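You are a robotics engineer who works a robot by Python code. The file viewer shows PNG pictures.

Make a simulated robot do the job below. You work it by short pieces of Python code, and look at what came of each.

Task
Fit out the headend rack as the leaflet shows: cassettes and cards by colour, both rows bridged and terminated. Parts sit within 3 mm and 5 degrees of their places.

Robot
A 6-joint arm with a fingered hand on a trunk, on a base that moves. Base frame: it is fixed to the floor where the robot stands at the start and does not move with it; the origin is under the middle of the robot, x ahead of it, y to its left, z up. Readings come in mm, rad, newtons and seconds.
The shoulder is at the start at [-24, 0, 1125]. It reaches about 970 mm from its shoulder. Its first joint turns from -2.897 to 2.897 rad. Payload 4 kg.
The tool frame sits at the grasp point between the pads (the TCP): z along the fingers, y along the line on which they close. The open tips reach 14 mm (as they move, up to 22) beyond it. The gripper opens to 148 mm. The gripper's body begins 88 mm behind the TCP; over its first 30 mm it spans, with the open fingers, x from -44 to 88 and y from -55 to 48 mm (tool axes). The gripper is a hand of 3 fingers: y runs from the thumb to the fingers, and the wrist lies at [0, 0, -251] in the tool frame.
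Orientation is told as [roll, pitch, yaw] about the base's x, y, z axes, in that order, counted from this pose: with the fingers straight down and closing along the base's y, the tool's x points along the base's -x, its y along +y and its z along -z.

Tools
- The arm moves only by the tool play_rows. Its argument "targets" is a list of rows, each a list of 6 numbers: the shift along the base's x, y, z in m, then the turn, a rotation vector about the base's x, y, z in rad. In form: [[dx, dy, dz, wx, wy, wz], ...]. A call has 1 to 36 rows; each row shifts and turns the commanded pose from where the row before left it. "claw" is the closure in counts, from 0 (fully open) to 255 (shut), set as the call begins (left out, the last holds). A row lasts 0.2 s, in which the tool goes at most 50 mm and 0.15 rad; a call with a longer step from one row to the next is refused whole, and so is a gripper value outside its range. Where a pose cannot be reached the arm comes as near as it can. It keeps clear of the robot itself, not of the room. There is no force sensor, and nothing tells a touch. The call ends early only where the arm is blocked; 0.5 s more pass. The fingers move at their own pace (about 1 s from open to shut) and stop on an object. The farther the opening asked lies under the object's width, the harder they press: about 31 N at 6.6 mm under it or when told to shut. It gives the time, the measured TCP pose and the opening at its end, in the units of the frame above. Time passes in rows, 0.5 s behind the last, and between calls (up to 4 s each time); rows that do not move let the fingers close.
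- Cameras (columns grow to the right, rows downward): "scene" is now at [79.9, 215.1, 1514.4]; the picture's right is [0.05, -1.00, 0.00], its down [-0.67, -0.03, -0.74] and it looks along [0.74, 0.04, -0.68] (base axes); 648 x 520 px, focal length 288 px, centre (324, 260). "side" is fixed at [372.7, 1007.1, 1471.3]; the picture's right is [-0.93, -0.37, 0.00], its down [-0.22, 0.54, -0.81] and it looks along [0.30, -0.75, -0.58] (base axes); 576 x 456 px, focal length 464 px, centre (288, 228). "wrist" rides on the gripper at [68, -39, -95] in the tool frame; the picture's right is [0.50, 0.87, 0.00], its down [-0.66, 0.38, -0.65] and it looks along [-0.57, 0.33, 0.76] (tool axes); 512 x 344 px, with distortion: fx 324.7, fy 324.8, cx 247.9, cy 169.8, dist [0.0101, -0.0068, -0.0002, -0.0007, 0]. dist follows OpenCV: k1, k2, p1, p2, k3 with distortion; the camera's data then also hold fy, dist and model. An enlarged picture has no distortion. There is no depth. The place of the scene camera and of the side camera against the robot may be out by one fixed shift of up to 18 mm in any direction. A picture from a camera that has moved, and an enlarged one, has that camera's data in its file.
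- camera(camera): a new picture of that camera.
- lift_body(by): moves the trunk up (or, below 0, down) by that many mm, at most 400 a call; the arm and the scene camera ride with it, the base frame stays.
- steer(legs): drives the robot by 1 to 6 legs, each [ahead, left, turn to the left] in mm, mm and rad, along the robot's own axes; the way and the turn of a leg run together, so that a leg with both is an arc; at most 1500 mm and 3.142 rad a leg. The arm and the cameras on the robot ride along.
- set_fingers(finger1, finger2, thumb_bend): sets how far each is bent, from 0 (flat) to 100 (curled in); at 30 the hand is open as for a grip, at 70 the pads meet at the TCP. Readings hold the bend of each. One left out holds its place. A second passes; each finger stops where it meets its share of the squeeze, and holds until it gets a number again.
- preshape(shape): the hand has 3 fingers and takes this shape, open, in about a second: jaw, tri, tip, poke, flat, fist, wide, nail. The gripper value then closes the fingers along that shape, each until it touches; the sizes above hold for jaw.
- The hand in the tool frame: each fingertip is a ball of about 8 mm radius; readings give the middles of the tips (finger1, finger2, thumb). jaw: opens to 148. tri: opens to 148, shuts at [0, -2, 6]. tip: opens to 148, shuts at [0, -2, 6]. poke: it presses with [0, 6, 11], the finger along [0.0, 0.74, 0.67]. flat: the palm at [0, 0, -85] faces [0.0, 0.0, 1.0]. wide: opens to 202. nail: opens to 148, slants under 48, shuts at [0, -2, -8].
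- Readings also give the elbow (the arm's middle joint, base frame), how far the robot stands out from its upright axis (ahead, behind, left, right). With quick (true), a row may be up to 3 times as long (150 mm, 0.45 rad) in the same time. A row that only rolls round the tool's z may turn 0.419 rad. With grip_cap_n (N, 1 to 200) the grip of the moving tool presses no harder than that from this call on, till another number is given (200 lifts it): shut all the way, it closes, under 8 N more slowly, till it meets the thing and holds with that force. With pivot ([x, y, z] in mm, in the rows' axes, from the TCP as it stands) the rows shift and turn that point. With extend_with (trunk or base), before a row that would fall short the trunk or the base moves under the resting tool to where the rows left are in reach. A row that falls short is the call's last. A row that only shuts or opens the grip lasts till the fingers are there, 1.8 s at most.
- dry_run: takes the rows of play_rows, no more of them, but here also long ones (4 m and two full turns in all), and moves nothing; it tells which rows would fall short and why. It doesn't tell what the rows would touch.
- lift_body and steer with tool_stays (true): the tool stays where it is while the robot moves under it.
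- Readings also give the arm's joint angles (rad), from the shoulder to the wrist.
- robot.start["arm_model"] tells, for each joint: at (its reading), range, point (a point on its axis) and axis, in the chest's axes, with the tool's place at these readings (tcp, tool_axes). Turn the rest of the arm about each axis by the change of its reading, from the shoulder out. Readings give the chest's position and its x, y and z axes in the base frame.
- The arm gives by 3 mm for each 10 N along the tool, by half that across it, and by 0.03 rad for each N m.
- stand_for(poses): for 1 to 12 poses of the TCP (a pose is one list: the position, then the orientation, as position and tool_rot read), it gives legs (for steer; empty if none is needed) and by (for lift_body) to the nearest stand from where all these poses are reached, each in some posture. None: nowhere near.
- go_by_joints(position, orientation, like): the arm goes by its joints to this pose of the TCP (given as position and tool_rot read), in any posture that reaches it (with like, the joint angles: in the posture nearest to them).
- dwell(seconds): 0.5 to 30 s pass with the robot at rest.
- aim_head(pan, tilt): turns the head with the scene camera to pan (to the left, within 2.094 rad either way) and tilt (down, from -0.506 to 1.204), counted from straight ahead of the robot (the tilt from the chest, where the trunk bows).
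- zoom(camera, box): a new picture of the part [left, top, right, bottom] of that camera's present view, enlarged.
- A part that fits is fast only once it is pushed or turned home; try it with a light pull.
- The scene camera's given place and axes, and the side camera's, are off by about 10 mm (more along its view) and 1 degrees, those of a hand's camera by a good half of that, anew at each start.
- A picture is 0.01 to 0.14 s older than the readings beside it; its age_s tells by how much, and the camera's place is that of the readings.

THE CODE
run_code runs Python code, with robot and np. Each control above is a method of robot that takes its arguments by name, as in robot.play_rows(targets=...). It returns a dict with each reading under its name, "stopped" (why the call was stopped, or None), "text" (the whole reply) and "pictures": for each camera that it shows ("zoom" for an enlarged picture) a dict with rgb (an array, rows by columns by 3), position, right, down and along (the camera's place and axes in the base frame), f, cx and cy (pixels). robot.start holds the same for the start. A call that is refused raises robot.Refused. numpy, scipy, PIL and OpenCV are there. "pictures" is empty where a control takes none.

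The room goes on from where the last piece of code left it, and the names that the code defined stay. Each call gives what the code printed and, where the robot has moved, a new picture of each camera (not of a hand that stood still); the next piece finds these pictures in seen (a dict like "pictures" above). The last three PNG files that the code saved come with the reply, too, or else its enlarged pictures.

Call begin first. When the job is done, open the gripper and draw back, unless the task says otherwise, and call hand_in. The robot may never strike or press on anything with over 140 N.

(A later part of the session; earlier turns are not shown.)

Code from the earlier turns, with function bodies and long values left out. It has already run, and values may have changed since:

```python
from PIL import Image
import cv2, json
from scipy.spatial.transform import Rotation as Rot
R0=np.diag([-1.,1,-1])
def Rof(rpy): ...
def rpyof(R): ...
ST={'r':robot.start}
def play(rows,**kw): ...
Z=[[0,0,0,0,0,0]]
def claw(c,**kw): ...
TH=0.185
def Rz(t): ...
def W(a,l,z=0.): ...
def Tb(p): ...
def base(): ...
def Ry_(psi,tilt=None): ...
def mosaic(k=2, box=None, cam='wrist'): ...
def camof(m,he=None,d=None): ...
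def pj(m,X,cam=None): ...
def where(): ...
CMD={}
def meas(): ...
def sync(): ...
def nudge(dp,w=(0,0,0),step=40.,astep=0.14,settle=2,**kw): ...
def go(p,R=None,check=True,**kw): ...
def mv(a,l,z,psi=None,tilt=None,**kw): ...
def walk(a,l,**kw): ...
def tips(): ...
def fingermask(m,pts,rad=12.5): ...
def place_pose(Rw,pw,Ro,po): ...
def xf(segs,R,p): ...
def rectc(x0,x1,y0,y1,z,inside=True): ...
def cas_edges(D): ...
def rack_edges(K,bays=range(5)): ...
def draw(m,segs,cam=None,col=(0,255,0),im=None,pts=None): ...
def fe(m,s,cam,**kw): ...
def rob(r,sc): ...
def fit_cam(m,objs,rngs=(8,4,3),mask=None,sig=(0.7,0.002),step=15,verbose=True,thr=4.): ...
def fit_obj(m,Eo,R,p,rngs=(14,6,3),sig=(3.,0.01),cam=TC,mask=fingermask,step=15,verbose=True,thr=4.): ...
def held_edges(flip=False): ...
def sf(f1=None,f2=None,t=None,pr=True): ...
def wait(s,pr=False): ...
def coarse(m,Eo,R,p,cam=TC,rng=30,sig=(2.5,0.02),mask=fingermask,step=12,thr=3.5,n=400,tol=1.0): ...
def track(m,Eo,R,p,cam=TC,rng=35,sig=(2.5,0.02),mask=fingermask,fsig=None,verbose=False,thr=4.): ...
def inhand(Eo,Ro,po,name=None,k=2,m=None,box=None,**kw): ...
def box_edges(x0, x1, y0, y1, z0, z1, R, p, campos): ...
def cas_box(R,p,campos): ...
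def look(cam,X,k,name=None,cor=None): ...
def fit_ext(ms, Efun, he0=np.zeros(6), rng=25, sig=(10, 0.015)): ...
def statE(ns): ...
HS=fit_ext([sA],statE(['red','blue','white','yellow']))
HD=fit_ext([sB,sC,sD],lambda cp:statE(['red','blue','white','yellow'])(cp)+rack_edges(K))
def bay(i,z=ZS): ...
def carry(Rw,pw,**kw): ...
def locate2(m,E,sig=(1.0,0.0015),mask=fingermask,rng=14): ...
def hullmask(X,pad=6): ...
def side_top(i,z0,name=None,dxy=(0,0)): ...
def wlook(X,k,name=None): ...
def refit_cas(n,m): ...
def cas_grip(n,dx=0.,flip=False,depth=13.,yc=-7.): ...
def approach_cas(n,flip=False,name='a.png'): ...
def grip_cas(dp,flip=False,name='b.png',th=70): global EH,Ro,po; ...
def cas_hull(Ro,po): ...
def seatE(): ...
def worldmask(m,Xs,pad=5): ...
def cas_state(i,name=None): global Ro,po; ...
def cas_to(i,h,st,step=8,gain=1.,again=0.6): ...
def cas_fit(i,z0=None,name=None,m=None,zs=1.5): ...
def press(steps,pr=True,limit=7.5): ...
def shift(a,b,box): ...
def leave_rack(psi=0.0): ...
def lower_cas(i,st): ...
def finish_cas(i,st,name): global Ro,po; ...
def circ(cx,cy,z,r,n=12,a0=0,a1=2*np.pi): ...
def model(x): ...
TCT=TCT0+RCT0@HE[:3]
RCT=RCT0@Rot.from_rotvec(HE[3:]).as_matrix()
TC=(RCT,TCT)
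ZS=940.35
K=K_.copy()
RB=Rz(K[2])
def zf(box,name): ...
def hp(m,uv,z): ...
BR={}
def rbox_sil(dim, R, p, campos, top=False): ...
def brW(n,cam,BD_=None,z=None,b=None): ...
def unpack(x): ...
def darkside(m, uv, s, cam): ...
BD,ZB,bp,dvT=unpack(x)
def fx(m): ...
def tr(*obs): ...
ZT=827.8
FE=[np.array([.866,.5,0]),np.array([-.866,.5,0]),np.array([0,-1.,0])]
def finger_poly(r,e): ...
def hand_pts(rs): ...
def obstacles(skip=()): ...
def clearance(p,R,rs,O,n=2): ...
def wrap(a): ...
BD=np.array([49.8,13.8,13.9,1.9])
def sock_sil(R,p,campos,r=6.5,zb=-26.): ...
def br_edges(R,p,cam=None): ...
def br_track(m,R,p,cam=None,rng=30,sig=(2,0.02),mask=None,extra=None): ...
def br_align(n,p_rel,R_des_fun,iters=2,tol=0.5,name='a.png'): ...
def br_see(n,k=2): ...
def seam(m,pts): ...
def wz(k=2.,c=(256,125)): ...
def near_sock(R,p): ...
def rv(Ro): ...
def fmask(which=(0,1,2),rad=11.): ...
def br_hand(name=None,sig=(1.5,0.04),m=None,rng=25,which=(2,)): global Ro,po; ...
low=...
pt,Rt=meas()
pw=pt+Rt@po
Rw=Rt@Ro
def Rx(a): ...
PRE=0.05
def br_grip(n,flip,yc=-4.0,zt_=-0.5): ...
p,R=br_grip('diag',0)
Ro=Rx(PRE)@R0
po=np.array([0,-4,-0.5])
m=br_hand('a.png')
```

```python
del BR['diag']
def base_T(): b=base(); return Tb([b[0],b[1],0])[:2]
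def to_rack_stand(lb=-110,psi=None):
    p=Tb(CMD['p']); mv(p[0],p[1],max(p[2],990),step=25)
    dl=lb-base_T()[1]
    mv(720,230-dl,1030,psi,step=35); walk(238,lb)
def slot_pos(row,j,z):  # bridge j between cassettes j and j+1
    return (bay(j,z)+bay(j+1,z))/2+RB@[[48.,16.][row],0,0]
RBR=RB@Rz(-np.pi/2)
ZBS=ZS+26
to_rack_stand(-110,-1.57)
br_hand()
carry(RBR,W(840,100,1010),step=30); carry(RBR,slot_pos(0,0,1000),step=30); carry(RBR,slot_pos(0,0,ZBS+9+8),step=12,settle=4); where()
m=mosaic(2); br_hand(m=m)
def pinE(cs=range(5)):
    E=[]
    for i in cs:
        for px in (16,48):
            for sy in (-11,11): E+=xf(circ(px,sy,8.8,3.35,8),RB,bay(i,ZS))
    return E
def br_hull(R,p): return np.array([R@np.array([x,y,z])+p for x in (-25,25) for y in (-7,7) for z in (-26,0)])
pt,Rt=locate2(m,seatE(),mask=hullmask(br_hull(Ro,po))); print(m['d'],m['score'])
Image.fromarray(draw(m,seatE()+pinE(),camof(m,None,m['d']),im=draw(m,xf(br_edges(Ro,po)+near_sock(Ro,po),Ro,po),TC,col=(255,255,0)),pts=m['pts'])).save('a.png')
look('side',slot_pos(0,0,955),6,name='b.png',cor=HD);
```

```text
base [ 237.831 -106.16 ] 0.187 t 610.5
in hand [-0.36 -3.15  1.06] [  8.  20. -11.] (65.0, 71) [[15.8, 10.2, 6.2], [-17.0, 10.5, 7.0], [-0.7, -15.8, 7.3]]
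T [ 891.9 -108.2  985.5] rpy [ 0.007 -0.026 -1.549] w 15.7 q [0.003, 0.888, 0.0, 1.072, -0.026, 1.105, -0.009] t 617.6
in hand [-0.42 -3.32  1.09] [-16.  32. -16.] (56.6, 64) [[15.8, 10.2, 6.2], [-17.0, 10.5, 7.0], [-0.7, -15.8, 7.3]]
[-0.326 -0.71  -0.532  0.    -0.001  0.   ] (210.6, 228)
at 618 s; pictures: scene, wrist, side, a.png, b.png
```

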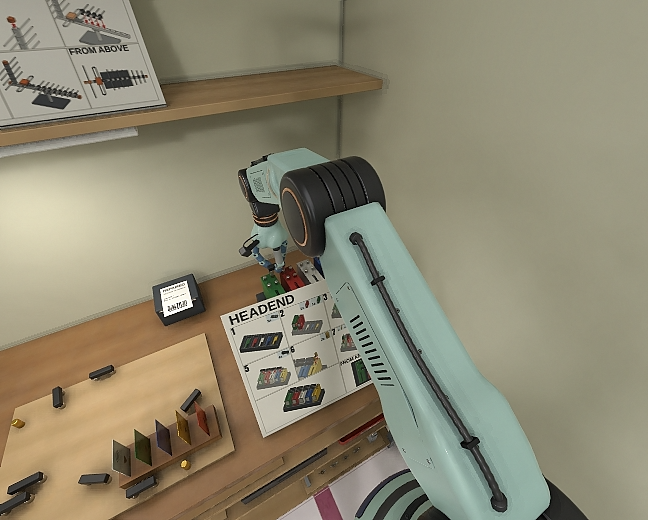

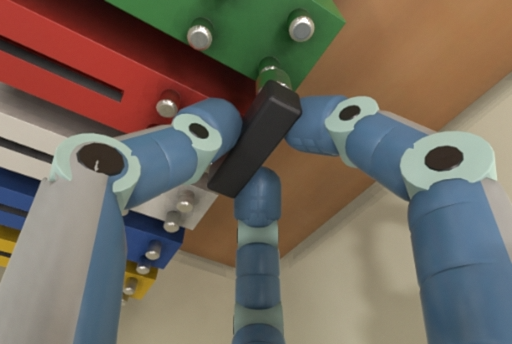

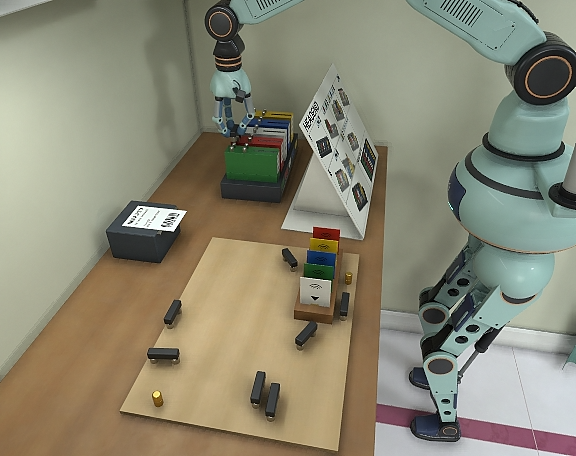

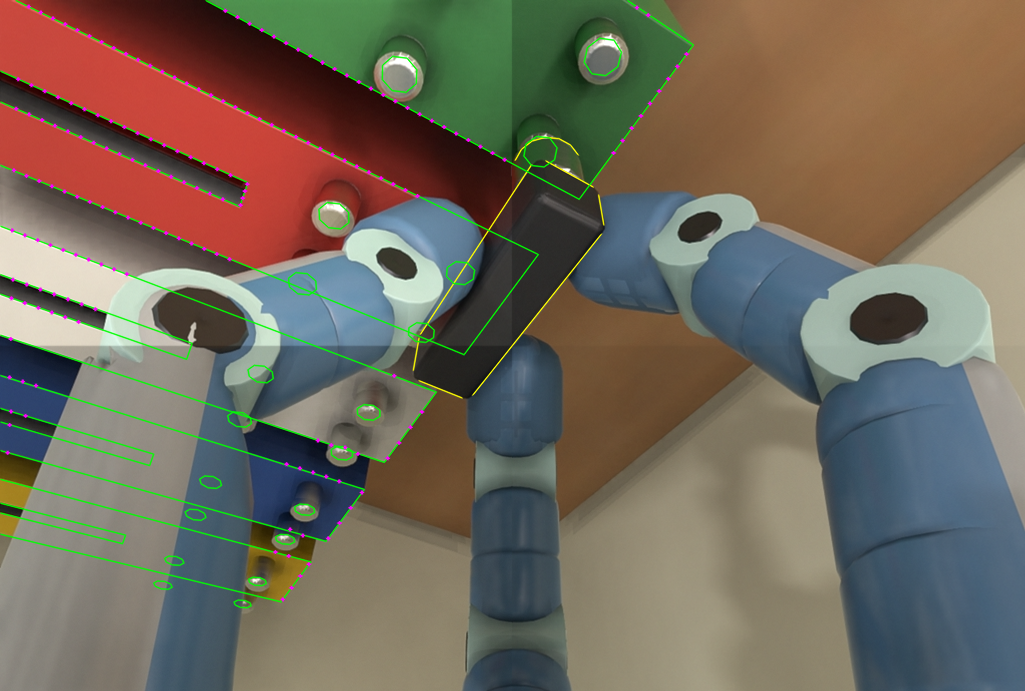

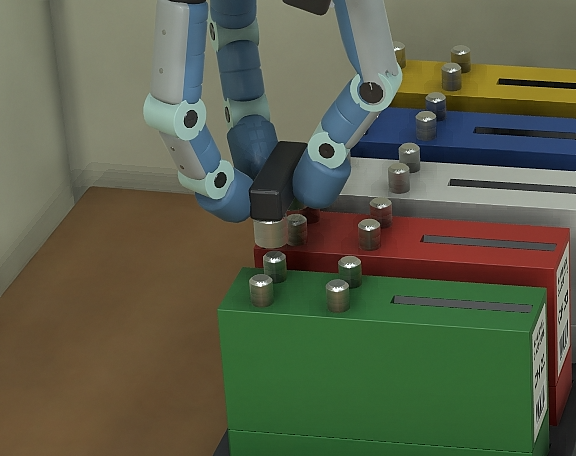

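```python
DONE=[]
def done_hulls(m): return worldmask(m,[br_hull(RBR,slot_pos(r,j,ZBS)) for r,j in DONE])
def rack_locate(m,held):
    hm=hullmask(held) if held is not None else fingermask; hs=done_hulls(m)
    def mask(m,pts):
        b=hm(m,pts)|fmask((0,1,2),13)(m,pts)
        for h in hs: b|=np.array([cv2.pointPolygonTest(h,(float(u),float(v)),True)>-6 for u,v in pts],bool)
        return b
    return locate2(m,seatE(),mask=mask)
def br_state(row,j,name=None,refit=True):
    global Ro,po
    m=mosaic(2)
    if refit:
        R1,p1=br_track(m,Ro,po,sig=(0.5,[0.015,0.006,0.01]),extra=near_sock,rng=12,mask=fmask((2,)))
        print('  hand',(p1-po).round(2),(Rot.from_matrix(R1@Ro.T).as_rotvec()*1000).round(0),m['score'],end=' ')
    else: R1,p1=Ro,po
    pt,Rt=rack_locate(m,br_hull(R1,p1))
    pw=pt+Rt@p1;Rw=Rt@R1; c=slot_pos(row,j,ZS+9)
    e=[RB.T@(pw+Rw@[sx*18,0,-26]-(c+RBR@[sx*18,0,0])) for sx in (-1,1)]
    print('sockets',e[0].round(2),e[1].round(2),'rot',(Rot.from_matrix(RB.T@Rw@RBR.T@RB).as_rotvec()*1000).round(0),'give',(RB.T@(pt-CMD['p'])).round(1),m['score'])
    if name: Image.fromarray(draw(m,seatE()+pinE(),camof(m,None,m['d']),im=draw(m,xf(br_edges(R1,p1)+near_sock(R1,p1),R1,p1),TC,col=(255,255,0)))).save(name)
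    return dict(pt=pt,Rt=Rt,pw=pw,Rw=Rw,e=np.array(e),R1=R1,p1=p1,give=(pt-CMD['p'])[2])
def br_to(row,j,h,st,gain=0.8,again=0.,step=5):
    w=Rot.from_matrix(RBR@st['Rw'].T).as_rotvec()*again; b=st['pw']+st['Rw']@[0,0,-26]; db=slot_pos(row,j,ZS+9+h)-b; db[:2]*=gain
    nudge(db-np.cross(w,b-st['pt']),w,step=step,settle=3)
def side_overlay(st,row,j,name):
    s=look('side',slot_pos(row,j,955),6,cor=HD); cam=camof(s,HD)
    R,p=st['Rw'],st['pw']; E=xf(rbox_sil(BD,R,p,cam[1])+sock_sil(R,p,cam[1]),R,p)
    im=draw(s,pinE(),cam,im=draw(s,E,cam,col=(255,255,0))); u,v=pj(s,slot_pos(row,j,958),cam)[0].astype(int)
    Image.fromarray(cv2.resize(im[max(0,v-90):v+90,max(0,u-110):u+110],None,fx=4,fy=4,interpolation=cv2.INTER_CUBIC)).save(name)
# side camera: recalibrate on the filled rack
sC=look('side',bay(2,930),5,cor=HD)
def rackvis(cp):
    E=seatE()+pinE()
    return E+xf([(np.array([x,20,0.]),np.array([x,20,-70.])) for x in (-65,65)],RB,bay(0,ZS))+rack_edges(K,[])[2:3]
HD0=HD.copy(); HD=fit_ext([sC],rackvis,HD0,rng=10,sig=(1.5,0.001))
Ro=Rot.from_rotvec([0.004,0.005,-0.012]).as_matrix()@R0; po=np.array([-0.38,-3.2,1.07])
st=br_state(0,0); br_to(0,0,4,st,again=0.8)
st=br_state(0,0,'a.png'); side_overlay(st,0,0,'b.png')
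```

```text
(408.5, 581)
[ 2.267  7.499  9.647 -0.008  0.001  0.005] 407 0.25651810906396616
  hand [-0.05  0.03  0.25] [-12.  19.  -1.] (55.1, 63) sockets [0.39 0.91 8.4 ] [0.45 0.91 8.31] rot [  3. -17.   2.] give [-0.   0.9  0.6] (188.5, 202)
  hand [-0.01  0.07  0.25] [-3. 17.  1.] (52.2, 63) sockets [ 0.35 -0.23  3.35] [ 0.33 -0.23  3.21] rot [ 4. -0. -1.] give [ 0.3  0.4 -0.1] (185.8, 200)
at 619 s; pictures: scene, wrist, side, a.png, b.png
```

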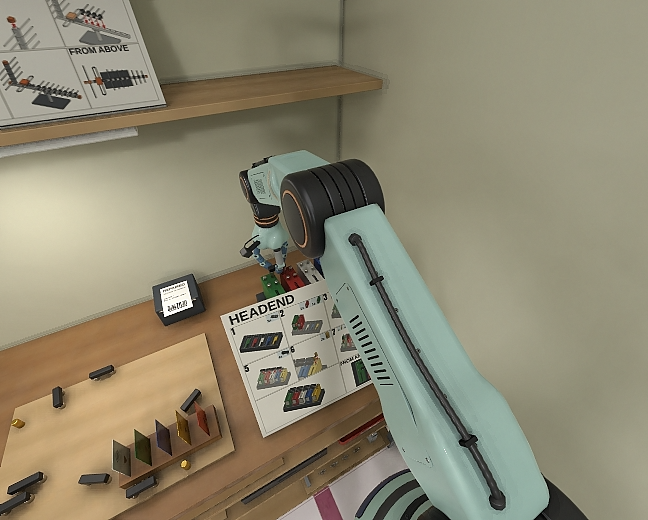

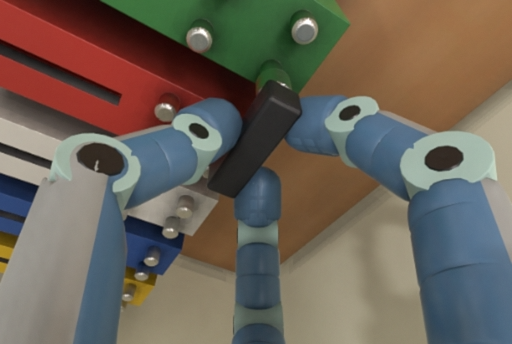

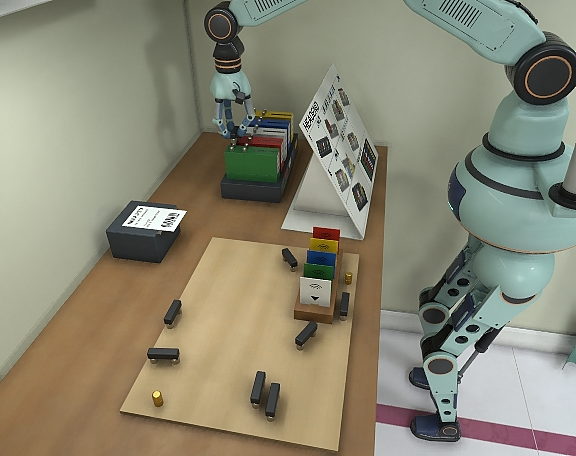

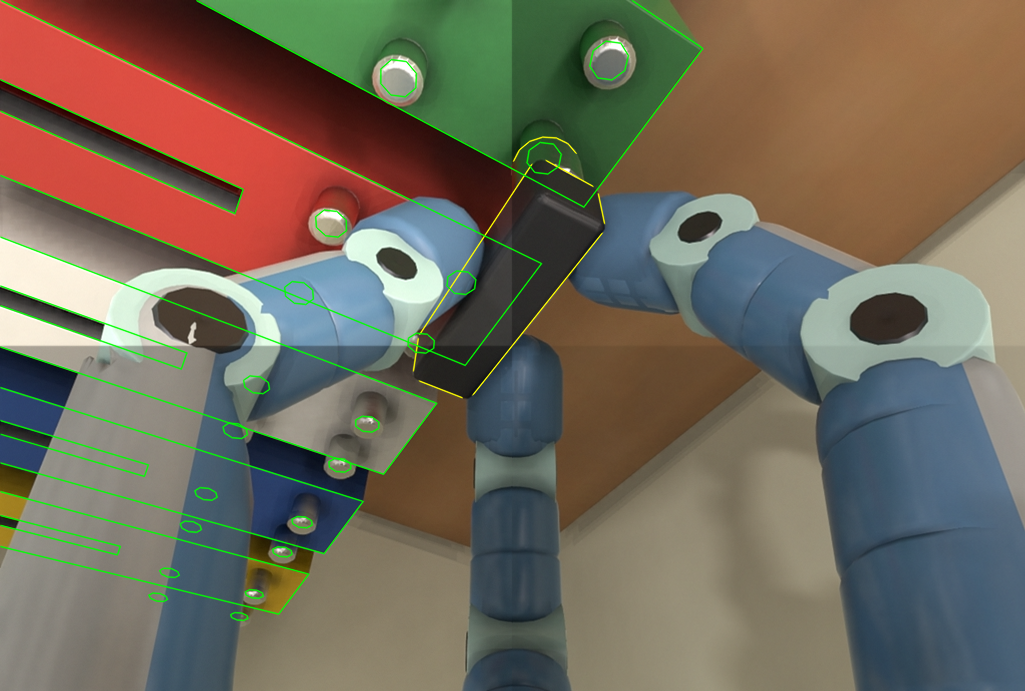

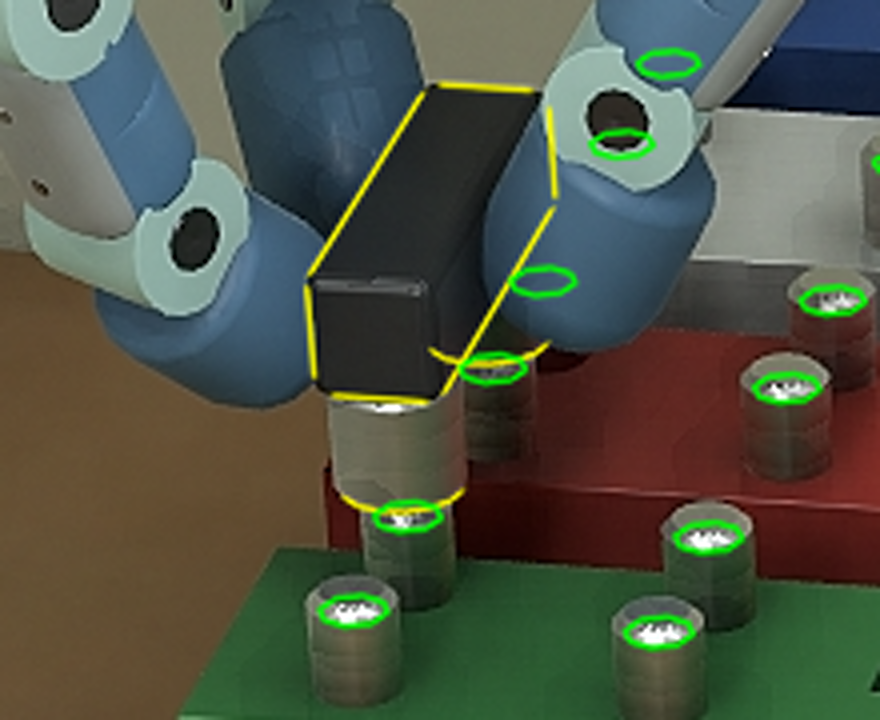

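```python
def pinE(cs=range(5)):
    E=[]
    for i in cs:
        for px in (16,48):
            for sy in (-11,11): E+=xf(circ(px,sy,10,3.3,8),RB,bay(i,ZS))
    return E
def rackvis(cp): return seatE()+xf([(np.array([x,20,0.]),np.array([x,20,-70.])) for x in (-65,65)],RB,bay(0,ZS))+rack_edges(K,[])[2:3]
HD=fit_ext([sC],rackvis,HD,rng=6,sig=(0.7,0.0005))
Ro,po=st['R1'],st['p1']
nudge(RB@[-0.2,0.1,-5],step=2.5,settle=3); st=br_state(0,0)
nudge([0,0,-3],step=2.5,settle=3); st=br_state(0,0,'a.png'); side_overlay(st,0,0,'b.png')
```

```text
(286.9, 341)
[ 1.043  7.476  9.882 -0.008  0.002  0.005] 410 0.24877559842167113
  hand [-0.03 -0.13 -0.21] [ 7. 16. -8.] (53.4, 62) sockets [ 0.29 -0.09 -1.03] [ 0.55 -0.08 -1.79] rot [21.  8.  7.] give [0.9 0.  0. ] (183.4, 199)
  hand [ 0.07 -0.18 -0.25] [-2. 12. -6.] (54.5, 63) sockets [ 0.35 -0.01 -3.73] [ 0.58 -0.   -4.36] rot [17. -2.  6.] give [0.7 0.1 0.3] (182.1, 197)
at 622 s; pictures: scene, wrist, side, a.png, b.png
```

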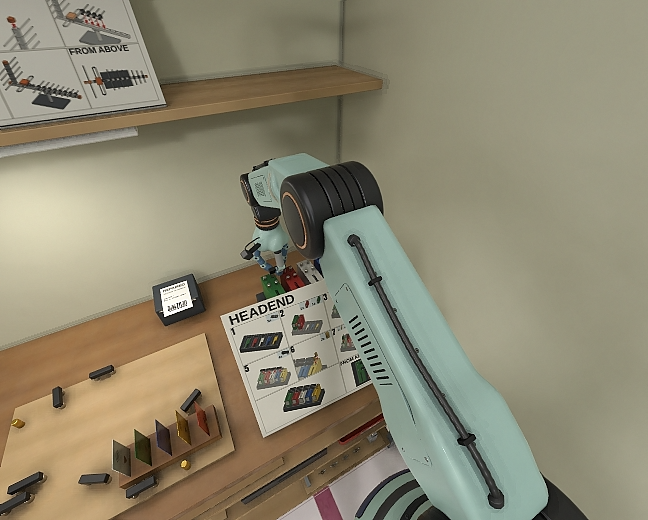

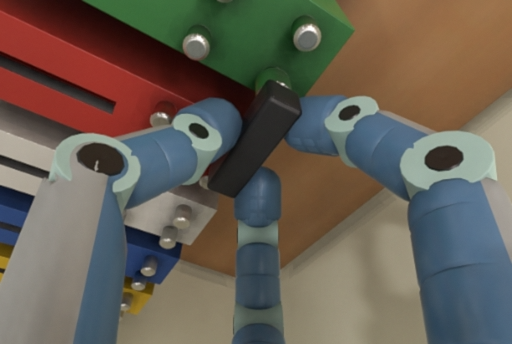

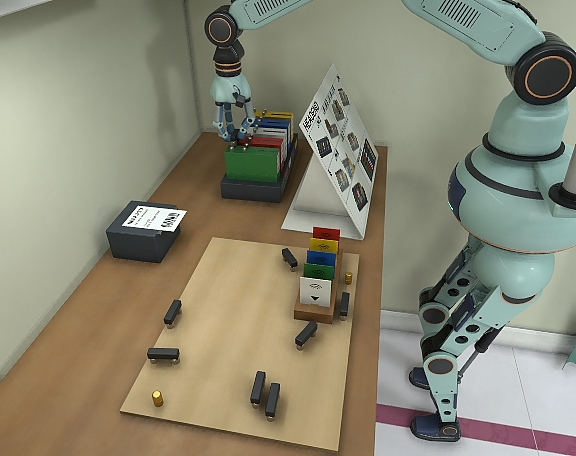

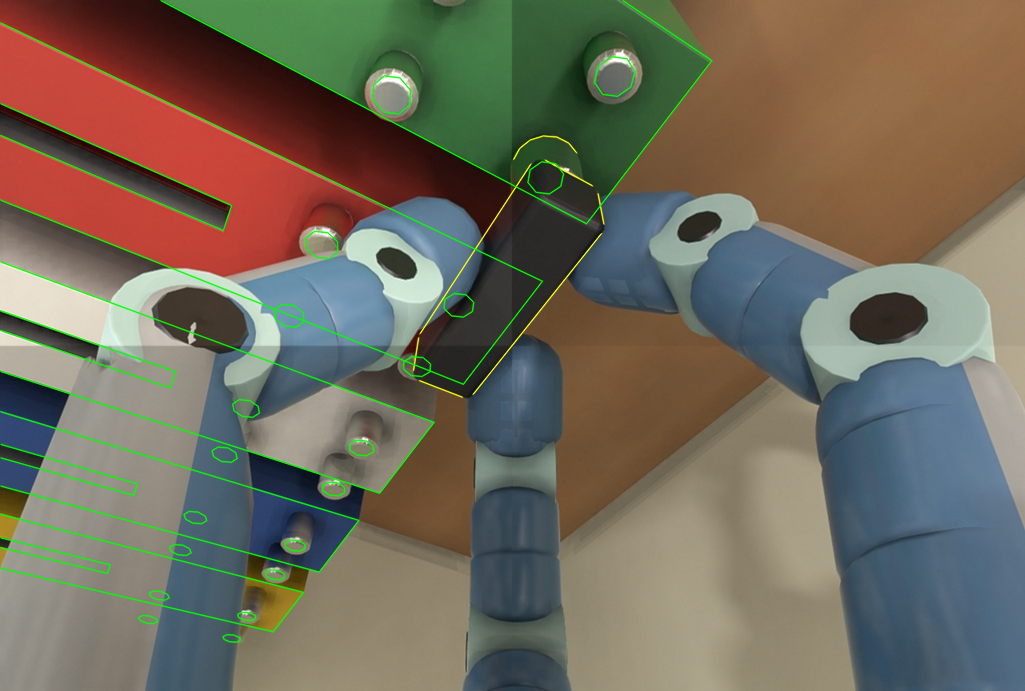

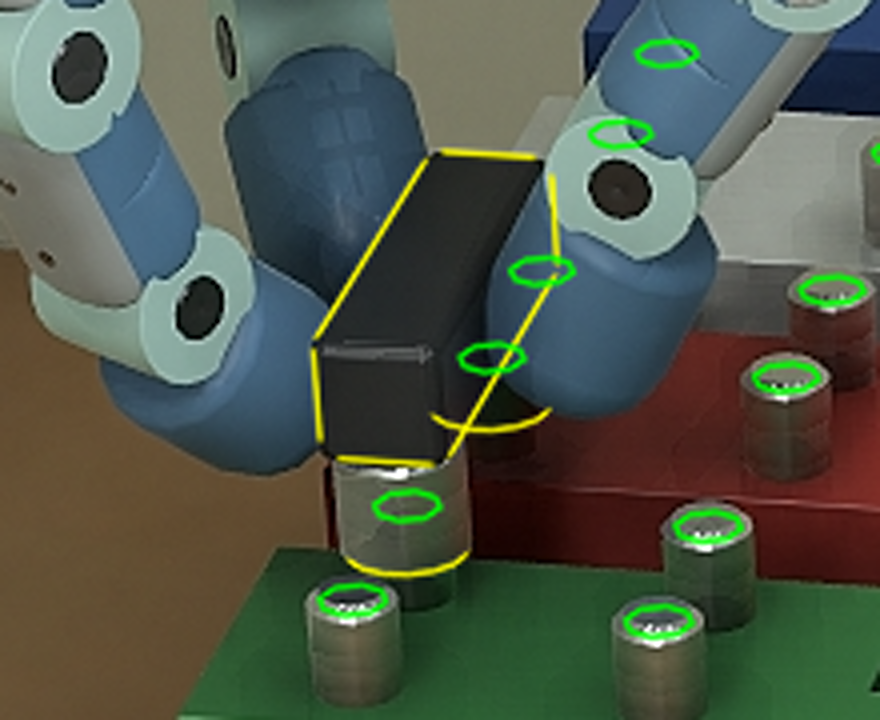

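```python
nudge([0,0,-3],step=2.5,settle=3); st=br_state(0,0)
sf(61,61,61); wait(0.5)
m=mosaic(2)
def br_check(row,j,name=None,m=None,z0=0.):
    m=mosaic(2) if m is None else m
    c=slot_pos(row,j,ZBS+z0); pt,Rt=meas()
    pt,Rt=rack_locate(m,(br_hull(RBR,c)-pt)@Rt); cam=camof(m,None,m['d'])
    R,p=br_track(m,RBR,c,cam=cam,rng=25,sig=([0.4,0.4,2.5],[0.03,0.03,0.01]),mask=fmask((0,1,2),11))
    print('bridge',row,j,(RB.T@(p-slot_pos(row,j,ZBS))).round(2),(Rot.from_matrix(RB.T@R@RBR.T@RB).as_rotvec()*1000).round(0),m['score'])
    if name: Image.fromarray(draw(m,seatE()+xf(br_edges(R,p,cam),R,p),cam)).save(name)
    return dict(Rw=R,pw=p,pt=pt,Rt=Rt)
nudge([0,0,22],step=8,settle=3)
st=br_check(0,0,'a.png'); side_overlay(st,0,0,'b.png')
```

```text
hand [-0.01 -0.21 -0.25] [-7. 11. -5.] (49.8, 63) sockets [ 0.49  0.38 -7.2 ] [ 0.68  0.38 -7.8 ] rot [17. -7.  5.] give [ 0.8  0.6 -0.1] (166.7, 187)
sf 61 61 61 [[21.4, 11.6, 5.7], [-20.6, 12.5, 5.6], [0.8, -23.5, 5.7]] [62.0, 61.0, 62.0] 25.9
bridge 0 0 [ 0.18 -0.17 -0.46] [ 0. -6. -0.] (52.1, 56)
at 627 s; pictures: scene, wrist, side, a.png, b.png
```

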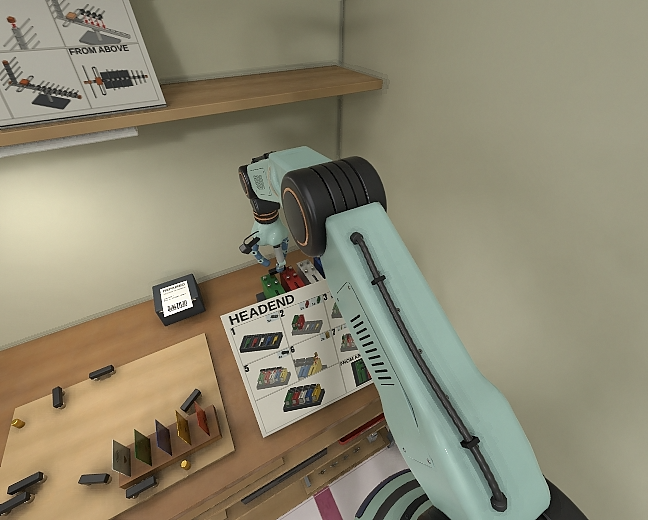

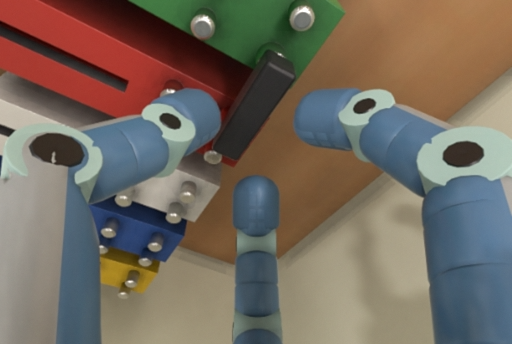

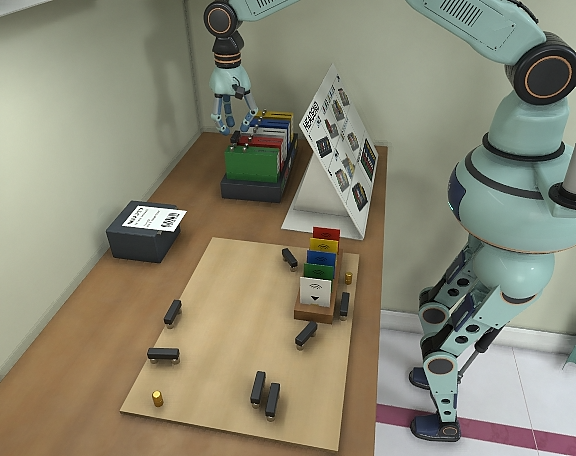

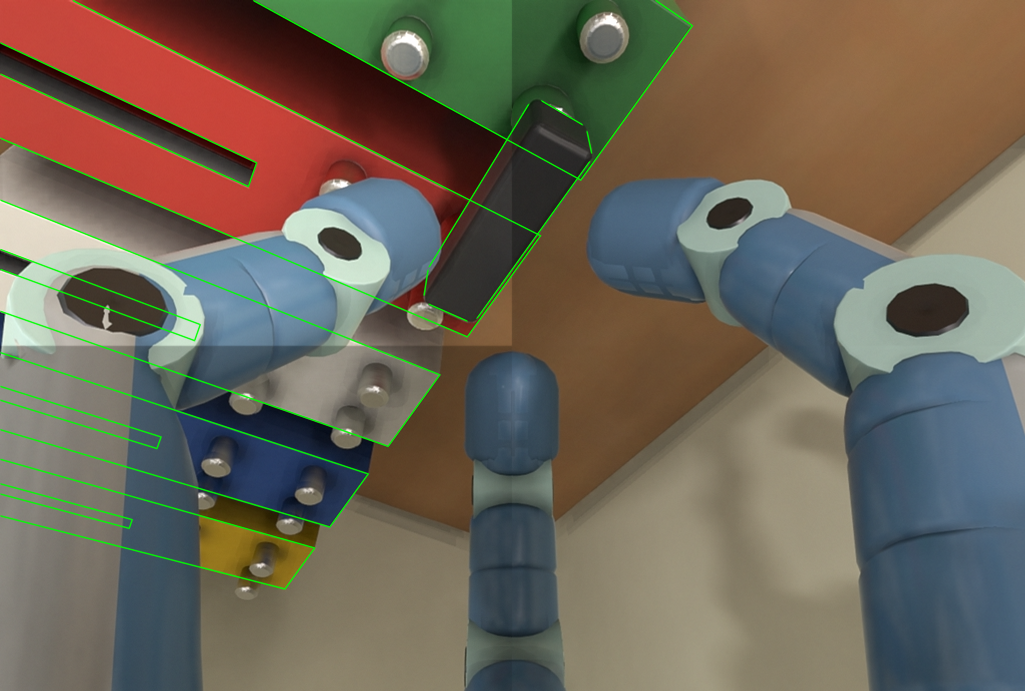

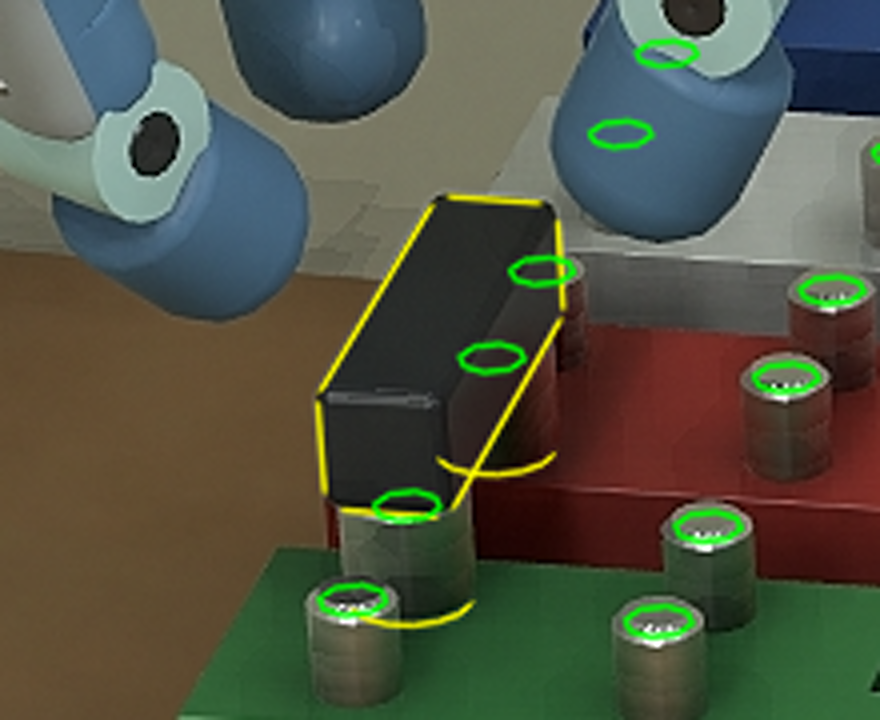

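```python
RHB=Rof([0,0,K[2]-np.pi/2])
def br_press(row,j,limit=5.5):
    c=slot_pos(row,j,ZBS)
    go(c+RHB@[0,-6,-30],RHB,step=10); claw(250); play(Z*5)
    go(c+RHB@[0,-6,-22],RHB,step=6,settle=3)
    p,R=meas(); e=c+RHB@[0,-6,-22]-p; nudge(np.r_[e[:2]*0.7,0],settle=2)
    z0=look('side',c,6,cor=HD)
    press([4,3,3,2,2,2],limit=limit)
    go(c+RHB@[0,-6,-40],RHB,step=8,settle=2)
    z1=look('side',c,6,cor=HD); u,v=pj(z0,c+RBR@[-25,0,-8],camof(z0,HD))[0].astype(int)
    try: print('shift px',shift(z0,z1,(u-22,v-14,u+22,v+22)))
    except Exception as e: print('no shift',e)
br_press(0,0)
DONE.append((0,0))
claw(184); play(Z*4)
st=br_check(0,0)
p,R=place_pose(RBR,slot_pos(0,0,ZBS),R0,np.array([0,-3.5,0.5])); nudge(p-st['pt']+[0,0,0],step=8,settle=3)
sf(62.5,62.5,62); sf(64.5,64.5,64.5); sf(64.5,64.5,67.5)
Ro=R0.copy();po=np.array([0,-3.5,0.5]); br_hand(sig=(1.5,0.01))
z0=look('side',slot_pos(0,0,ZBS),6,cor=HD)
nudge([0,0,4],step=2,settle=3); br_hand(sig=(2.5,0.01))
z1=look('side',slot_pos(0,0,ZBS),6,cor=HD); u,v=pj(z0,slot_pos(0,0,ZBS)+RBR@[-25,0,-14],camof(z0,HD))[0].astype(int); print(shift(z0,z1,(u-14,v-14,u+18,v+30)))
Image.fromarray(cv2.resize(np.hstack([z0['rgb'][v-90:v+70,u-80:u+90],z1['rgb'][v-90:v+70,u-80:u+90]]),None,fx=3,fy=3,interpolation=cv2.INTER_CUBIC)).save('b.png')
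```

```text
cmd z 984.4 tcp 984.8 give 0.5 tips z [5.5 6.2 6.6] xy [ 0.6 -0.3]
cmd z 981.4 tcp 983.9 give 2.6 tips z [6.4 5.7 6.6] xy [ 0.8 -0.1]
cmd z 978.4 tcp 983.0 give 4.7 tips z [6.4 6.8 6.6] xy [0.8 0. ]
cmd z 976.4 tcp 983.3 give 6.9 tips z [6.4 6.8 6.6] xy [0.8 0.6]
shift px [ 0.21 -0.45]
bridge 0 0 [ 0.08 -0.19 -0.15] [-0. -7. -1.] (54.0, 61)
sf 62.5 62.5 62 [[20.1, 11.3, 6.4], [-20.1, 11.6, 6.2], [-0.6, -22.1, 6.3]] [62.0, 62.0, 62.0] 24.7
sf 64.5 64.5 64.5 [[16.1, 10.1, 6.1], [-16.0, 9.2, 5.4], [-0.8, -18.6, 6.6]] [64.0, 64.0, 65.0] 17.6
sf 64.5 64.5 67.5 [[17.9, 9.5, 6.9], [-16.8, 9.8, 5.6], [-0.1, -17.4, 8.5]] [63.0, 63.0, 67.0] 17.0
in hand [-0.78 -3.29  1.38] [10. -7.  1.] (59.9, 73) [[17.9, 9.5, 6.9], [-16.8, 9.8, 5.6], [-0.1, -17.4, 8.5]]
in hand [-0.91 -3.61  3.94] [12. -4. -1.] (55.4, 71) [[17.2, 10.0, 5.8], [-16.8, 9.8, 5.6], [0.3, -17.0, 6.7]]
[-0.12 -0.01]
at 648 s; pictures: scene, wrist, side, b.png
```

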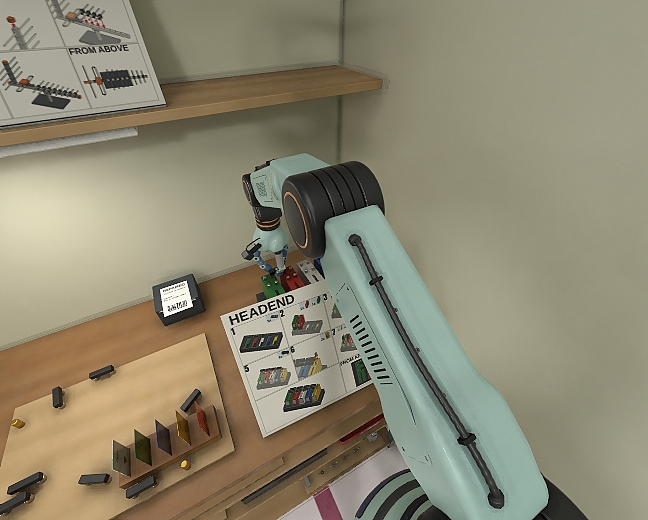

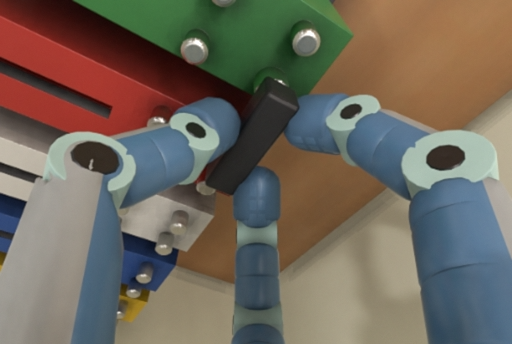

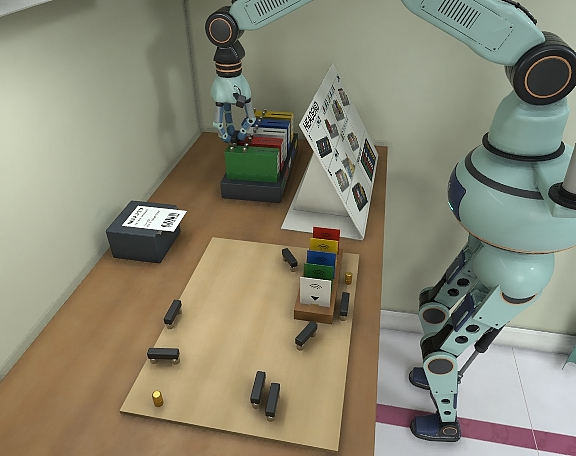

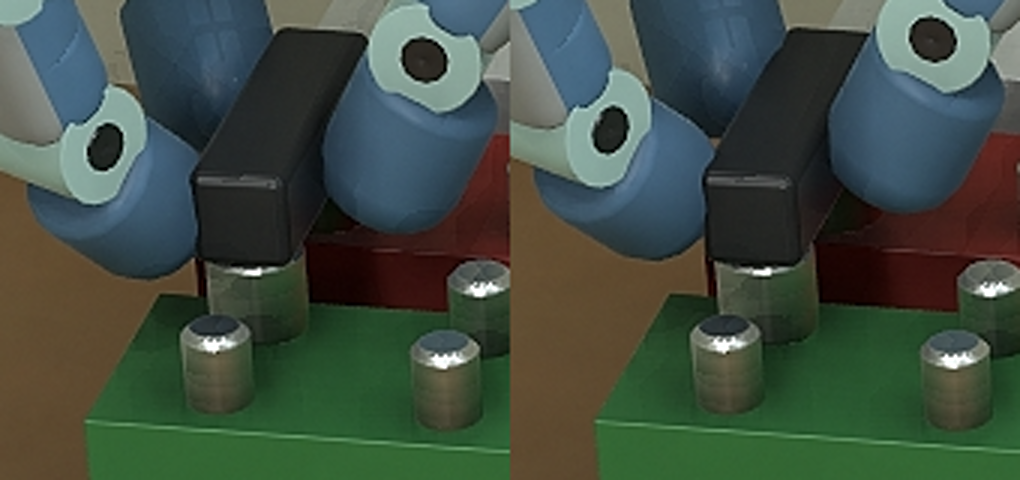

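```python
sf(61,61,61,pr=False); nudge([0,0,25],step=8)
def cur_psi():
    # unwrapped hand yaw in table frame, from joint readings
    q=ST['r']['joint angles']; est=-1.57-q[6]-q[0]+(base()[2]-TH); a=rpyof(Rz(-TH)@CMD['R'])[2]
    return a+2*np.pi*np.round((est-a)/(2*np.pi))
def goto_psi(p,R,psi,**kw):
    # move, making sure the hand turns the intended way round
    c=cur_psi()
    if abs(psi-c)>2.6: go((CMD['p']+p)/2,Ry_((psi+c)/2),**kw)
    return go(p,R,**kw)
def feas_psi(psi,p):
    b=base(); d=np.arctan2(p[1]-b[1],p[0]-b[0])-TH; lo,hi=d-4.45,d+1.3; c=cur_psi()
    opts=[psi+k*2*np.pi for k in (-2,-1,0,1) if lo<psi+k*2*np.pi<hi]
    return min(opts,key=lambda a:abs(a-c)) if opts else None
def to_tray_stand(lb=250,ab=225):
    p=Tb(CMD['p']); mv(min(p[0],870),p[1],1015,step=25); mv(840,100,1020); mv(740,230,1030); walk(ab,lb)
def pick_bridge(n,flip,name='a.png'):
    global Ro,po
    claw(184); play(Z*2,grip_cap_n=6)
    p,R=br_grip(n,flip); print('clear',clearance(p,R,[29,29,29],obstacles([n])))
    psi=feas_psi(wrap(BR[n][2]+np.pi*flip-TH),p); assert psi is not None
    goto_psi(np.r_[p[:2],960],R,psi); go(p+[0,0,30],R,step=20,settle=4)
    m,pt,Rt,Ro,po=br_see(n); assert m['score'][0]>0.6*m['score'][1]
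    p,R=br_grip(n,flip); nudge(p+[0,0,20]-pt,Rot.from_matrix(R@Rt.T).as_rotvec()*0.7,step=10,settle=3)
    m,pt,Rt,Ro,po=br_see(n); assert m['score'][0]>0.6*m['score'][1]
    p,R=br_grip(n,flip); dp=p-pt; assert np.abs(dp[:2]).max()<3
    nudge(np.r_[dp[:2]*0.6,dp[2]],step=8,settle=3)
    Ro=Rx(PRE)@R0; po=np.array([0,-4,-0.5]); m=br_hand(sig=(1.5,0.005),which=()); assert m['score'][0]>0.6*m['score'][1]
    e=po-np.array([0,-3.6,-0.3])
    if np.abs(e).max()>1.1:
        nudge(CMD['R']@e*0.8,step=4,settle=3); po=po-0.8*e; br_hand(sig=(1.5,0.005),which=())
    sf(62.5,62.5,62,pr=False); sf(64.5,64.5,64.5,pr=False); sf(64.5,64.5,67.5); wait(0.6)
    nudge([0,0,10],step=5,settle=2); Ro=R0.copy(); m=br_hand(sig=(1.5,0.04))
    nudge([0,0,50],step=12,settle=2); m=br_hand(name,sig=(1,0.02)); assert m['score'][0]>0.6*m['score'][1] and abs(po[2])<3.5
    del BR[n]
to_tray_stand()
pick_bridge('c',1)
```

```text
base [229.014 250.651] 0.189 t 659.5
clear [(22.4, 'd'), (43.6, 't1')]
c moved [0.161 0.352 0.   ] z 853.1 (55.5, 62)
c moved [ 1.12  -1.321  0.002] z 853.4 (63.6, 72)
in hand [-1.25 -4.16  1.1 ] [ 47. -13.   8.] (72.3, 91) [[25.2, 13.9, 6.5], [-25.3, 14.0, 6.5], [0.9, -29.4, 5.7]]
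in hand [ 0.05 -3.2   0.36] [ 40. -20.  13.] (74.3, 92) [[25.2, 13.9, 6.5], [-25.3, 14.0, 6.5], [0.9, -29.4, 5.7]]
sf 64.5 64.5 67.5 [[16.4, 9.8, 5.7], [-17.0, 11.6, 6.0], [0.2, -14.6, 7.3]] [64.0, 63.0, 67.0] 15.2
in hand [ 0.43 -2.35 -0.97] [ 26.  12. -24.] (62.0, 71) [[17.1, 11.1, 6.4], [-17.0, 11.6, 6.0], [-0.2, -15.2, 7.3]]
in hand [ 0.44 -2.19 -0.79] [ 34.   3. -19.] (61.3, 72) [[17.1, 11.1, 6.4], [-17.0, 11.6, 6.0], [-0.2, -15.2, 7.3]]
at 678 s; pictures: scene, wrist, side, a.png
```

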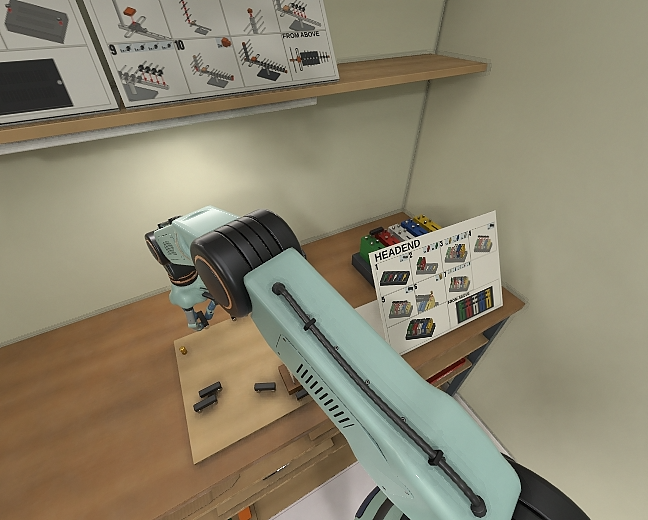

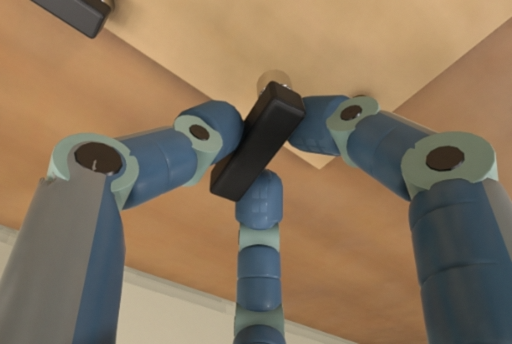

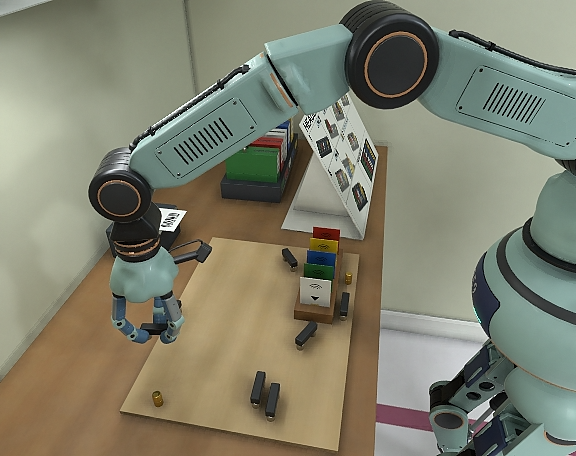

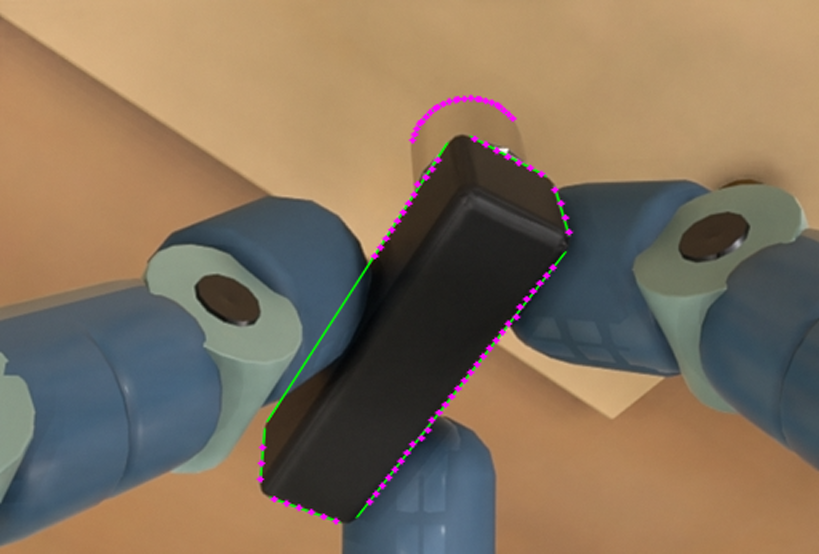

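```python
def br_state(row,j,name=None):
    m=mosaic(2)
    R1,p1=br_track(m,Ro,po,sig=(0.4,[0.01,0.004,0.008]),rng=12,mask=fmask((2,)))
    d=(p1-po); print('  hand',d.round(2),(Rot.from_matrix(R1@Ro.T).as_rotvec()*1000).round(0),m['score'],end=' ')
    pt,Rt=rack_locate(m,br_hull(Ro,po))
    pw=pt+Rt@po;Rw=Rt@Ro; c=slot_pos(row,j,ZS+9)
    e=[RB.T@(pw+Rw@[sx*18,0,-26]-(c+RBR@[sx*18,0,0])) for sx in (-1,1)]
    print('sockets',e[0].round(2),e[1].round(2),'rot',(Rot.from_matrix(RB.T@Rw@RBR.T@RB).as_rotvec()*1000).round(0),'give',(RB.T@(pt-CMD['p'])).round(1),m['score'])
    if name: Image.fromarray(draw(m,seatE(),camof(m,None,m['d']),im=draw(m,xf(br_edges(Ro,po)+near_sock(Ro,po),Ro,po),TC,col=(255,255,0)))).save(name)
    return dict(pt=pt,Rt=Rt,pw=pw,Rw=Rw,e=np.array(e),slip=np.linalg.norm(d),sc=m['score'],give=(pt-CMD['p'])[2])
def bring_bridge(row,j,lb=-110,walk_=True):
    if walk_: to_rack_stand(lb,-1.57)
    else:
        p=Tb(CMD['p']); mv(p[0],p[1],1000,step=25)
    carry(RBR,W(830,110,1010),step=30,settle=3); m=br_hand(sig=(1,0.02)); assert m['score'][0]>0.6*m['score'][1]
    carry(RBR,slot_pos(row,j,1010),step=30); carry(RBR,slot_pos(row,j,ZBS+24),step=10,settle=4)
    st=br_state(row,j); assert st['slip']<1.2 and np.abs(st['e'][:,:2]).max()<5
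    br_to(row,j,8,st,again=0.8); st=br_state(row,j)
    for k in range(4):
        br_to(row,j,5,st,gain=0.6,again=0.5 if np.abs(st['e'][0,:2]-st['e'][1,:2]).max()>0.3 else 0); st=br_state(row,j,'a.png')
        if np.abs(st['e'][:,:2]).max()<0.7: break
    side_overlay(st,row,j,'b.png'); return st
def seat_bridge(row,j,st,hmin=-5.5):
    assert st['slip']<1.0 and np.abs(st['e'][:,:2]).max()<1.1
    br_to(row,j,-1.5,st,gain=0.4,step=2.5); st=br_state(row,j)
    assert st['slip']<1.2
    br_to(row,j,hmin,st,gain=0.3,step=2.5); st=br_state(row,j,'a.png')
    assert st['slip']<1.2 and st['e'][:,2].mean()<hmin+2.2
    sf(62.5 if row else 61,62.5 if row else 61,61,pr=False); wait(0.5); nudge([0,0,22],step=8,settle=3)
    s=br_check(row,j); assert abs(s['pw'][2]-ZBS)<2
    br_press(row,j); DONE.append((row,j))
    claw(150); play(Z*3); s=br_check(row,j,'b.png'); side_overlay(s,row,j,'c.png')
st=bring_bridge(0,1)
```

```text
base [ 234.089 -104.951] 0.189 t 687.0
in hand [ 0.24 -1.98 -0.37] [ 34.   2. -16.] (63.5, 73) [[16.0, 10.9, 5.7], [-17.0, 11.6, 6.0], [-0.2, -15.2, 7.3]]
  hand [-0.05  0.    0.12] [-10.  -3.   1.] (47.2, 52) sockets [ 1.48  0.08 13.07] [ 1.38  0.08 13.13] rot [-2. -0. -3.] give [ 1.4  0.1 -1.9] (165.8, 177)
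  hand [-0.05 -0.03  0.1 ] [-11.  -2.   3.] (46.7, 52) sockets [-0.08 -0.25  8.08] [-0.15 -0.25  8.11] rot [-1. -2. -2.] give [ 1.  -0.1 -1.8] (166.2, 177)
  hand [-0.04 -0.04  0.07] [-12.  -3.   2.] (46.9, 52) sockets [0.26 0.27 5.67] [0.18 0.27 5.7 ] rot [-1. -1. -2.] give [ 1.3  0.2 -1.1] (164.9, 174)
at 697 s; pictures: scene, wrist, side, a.png, b.png
```

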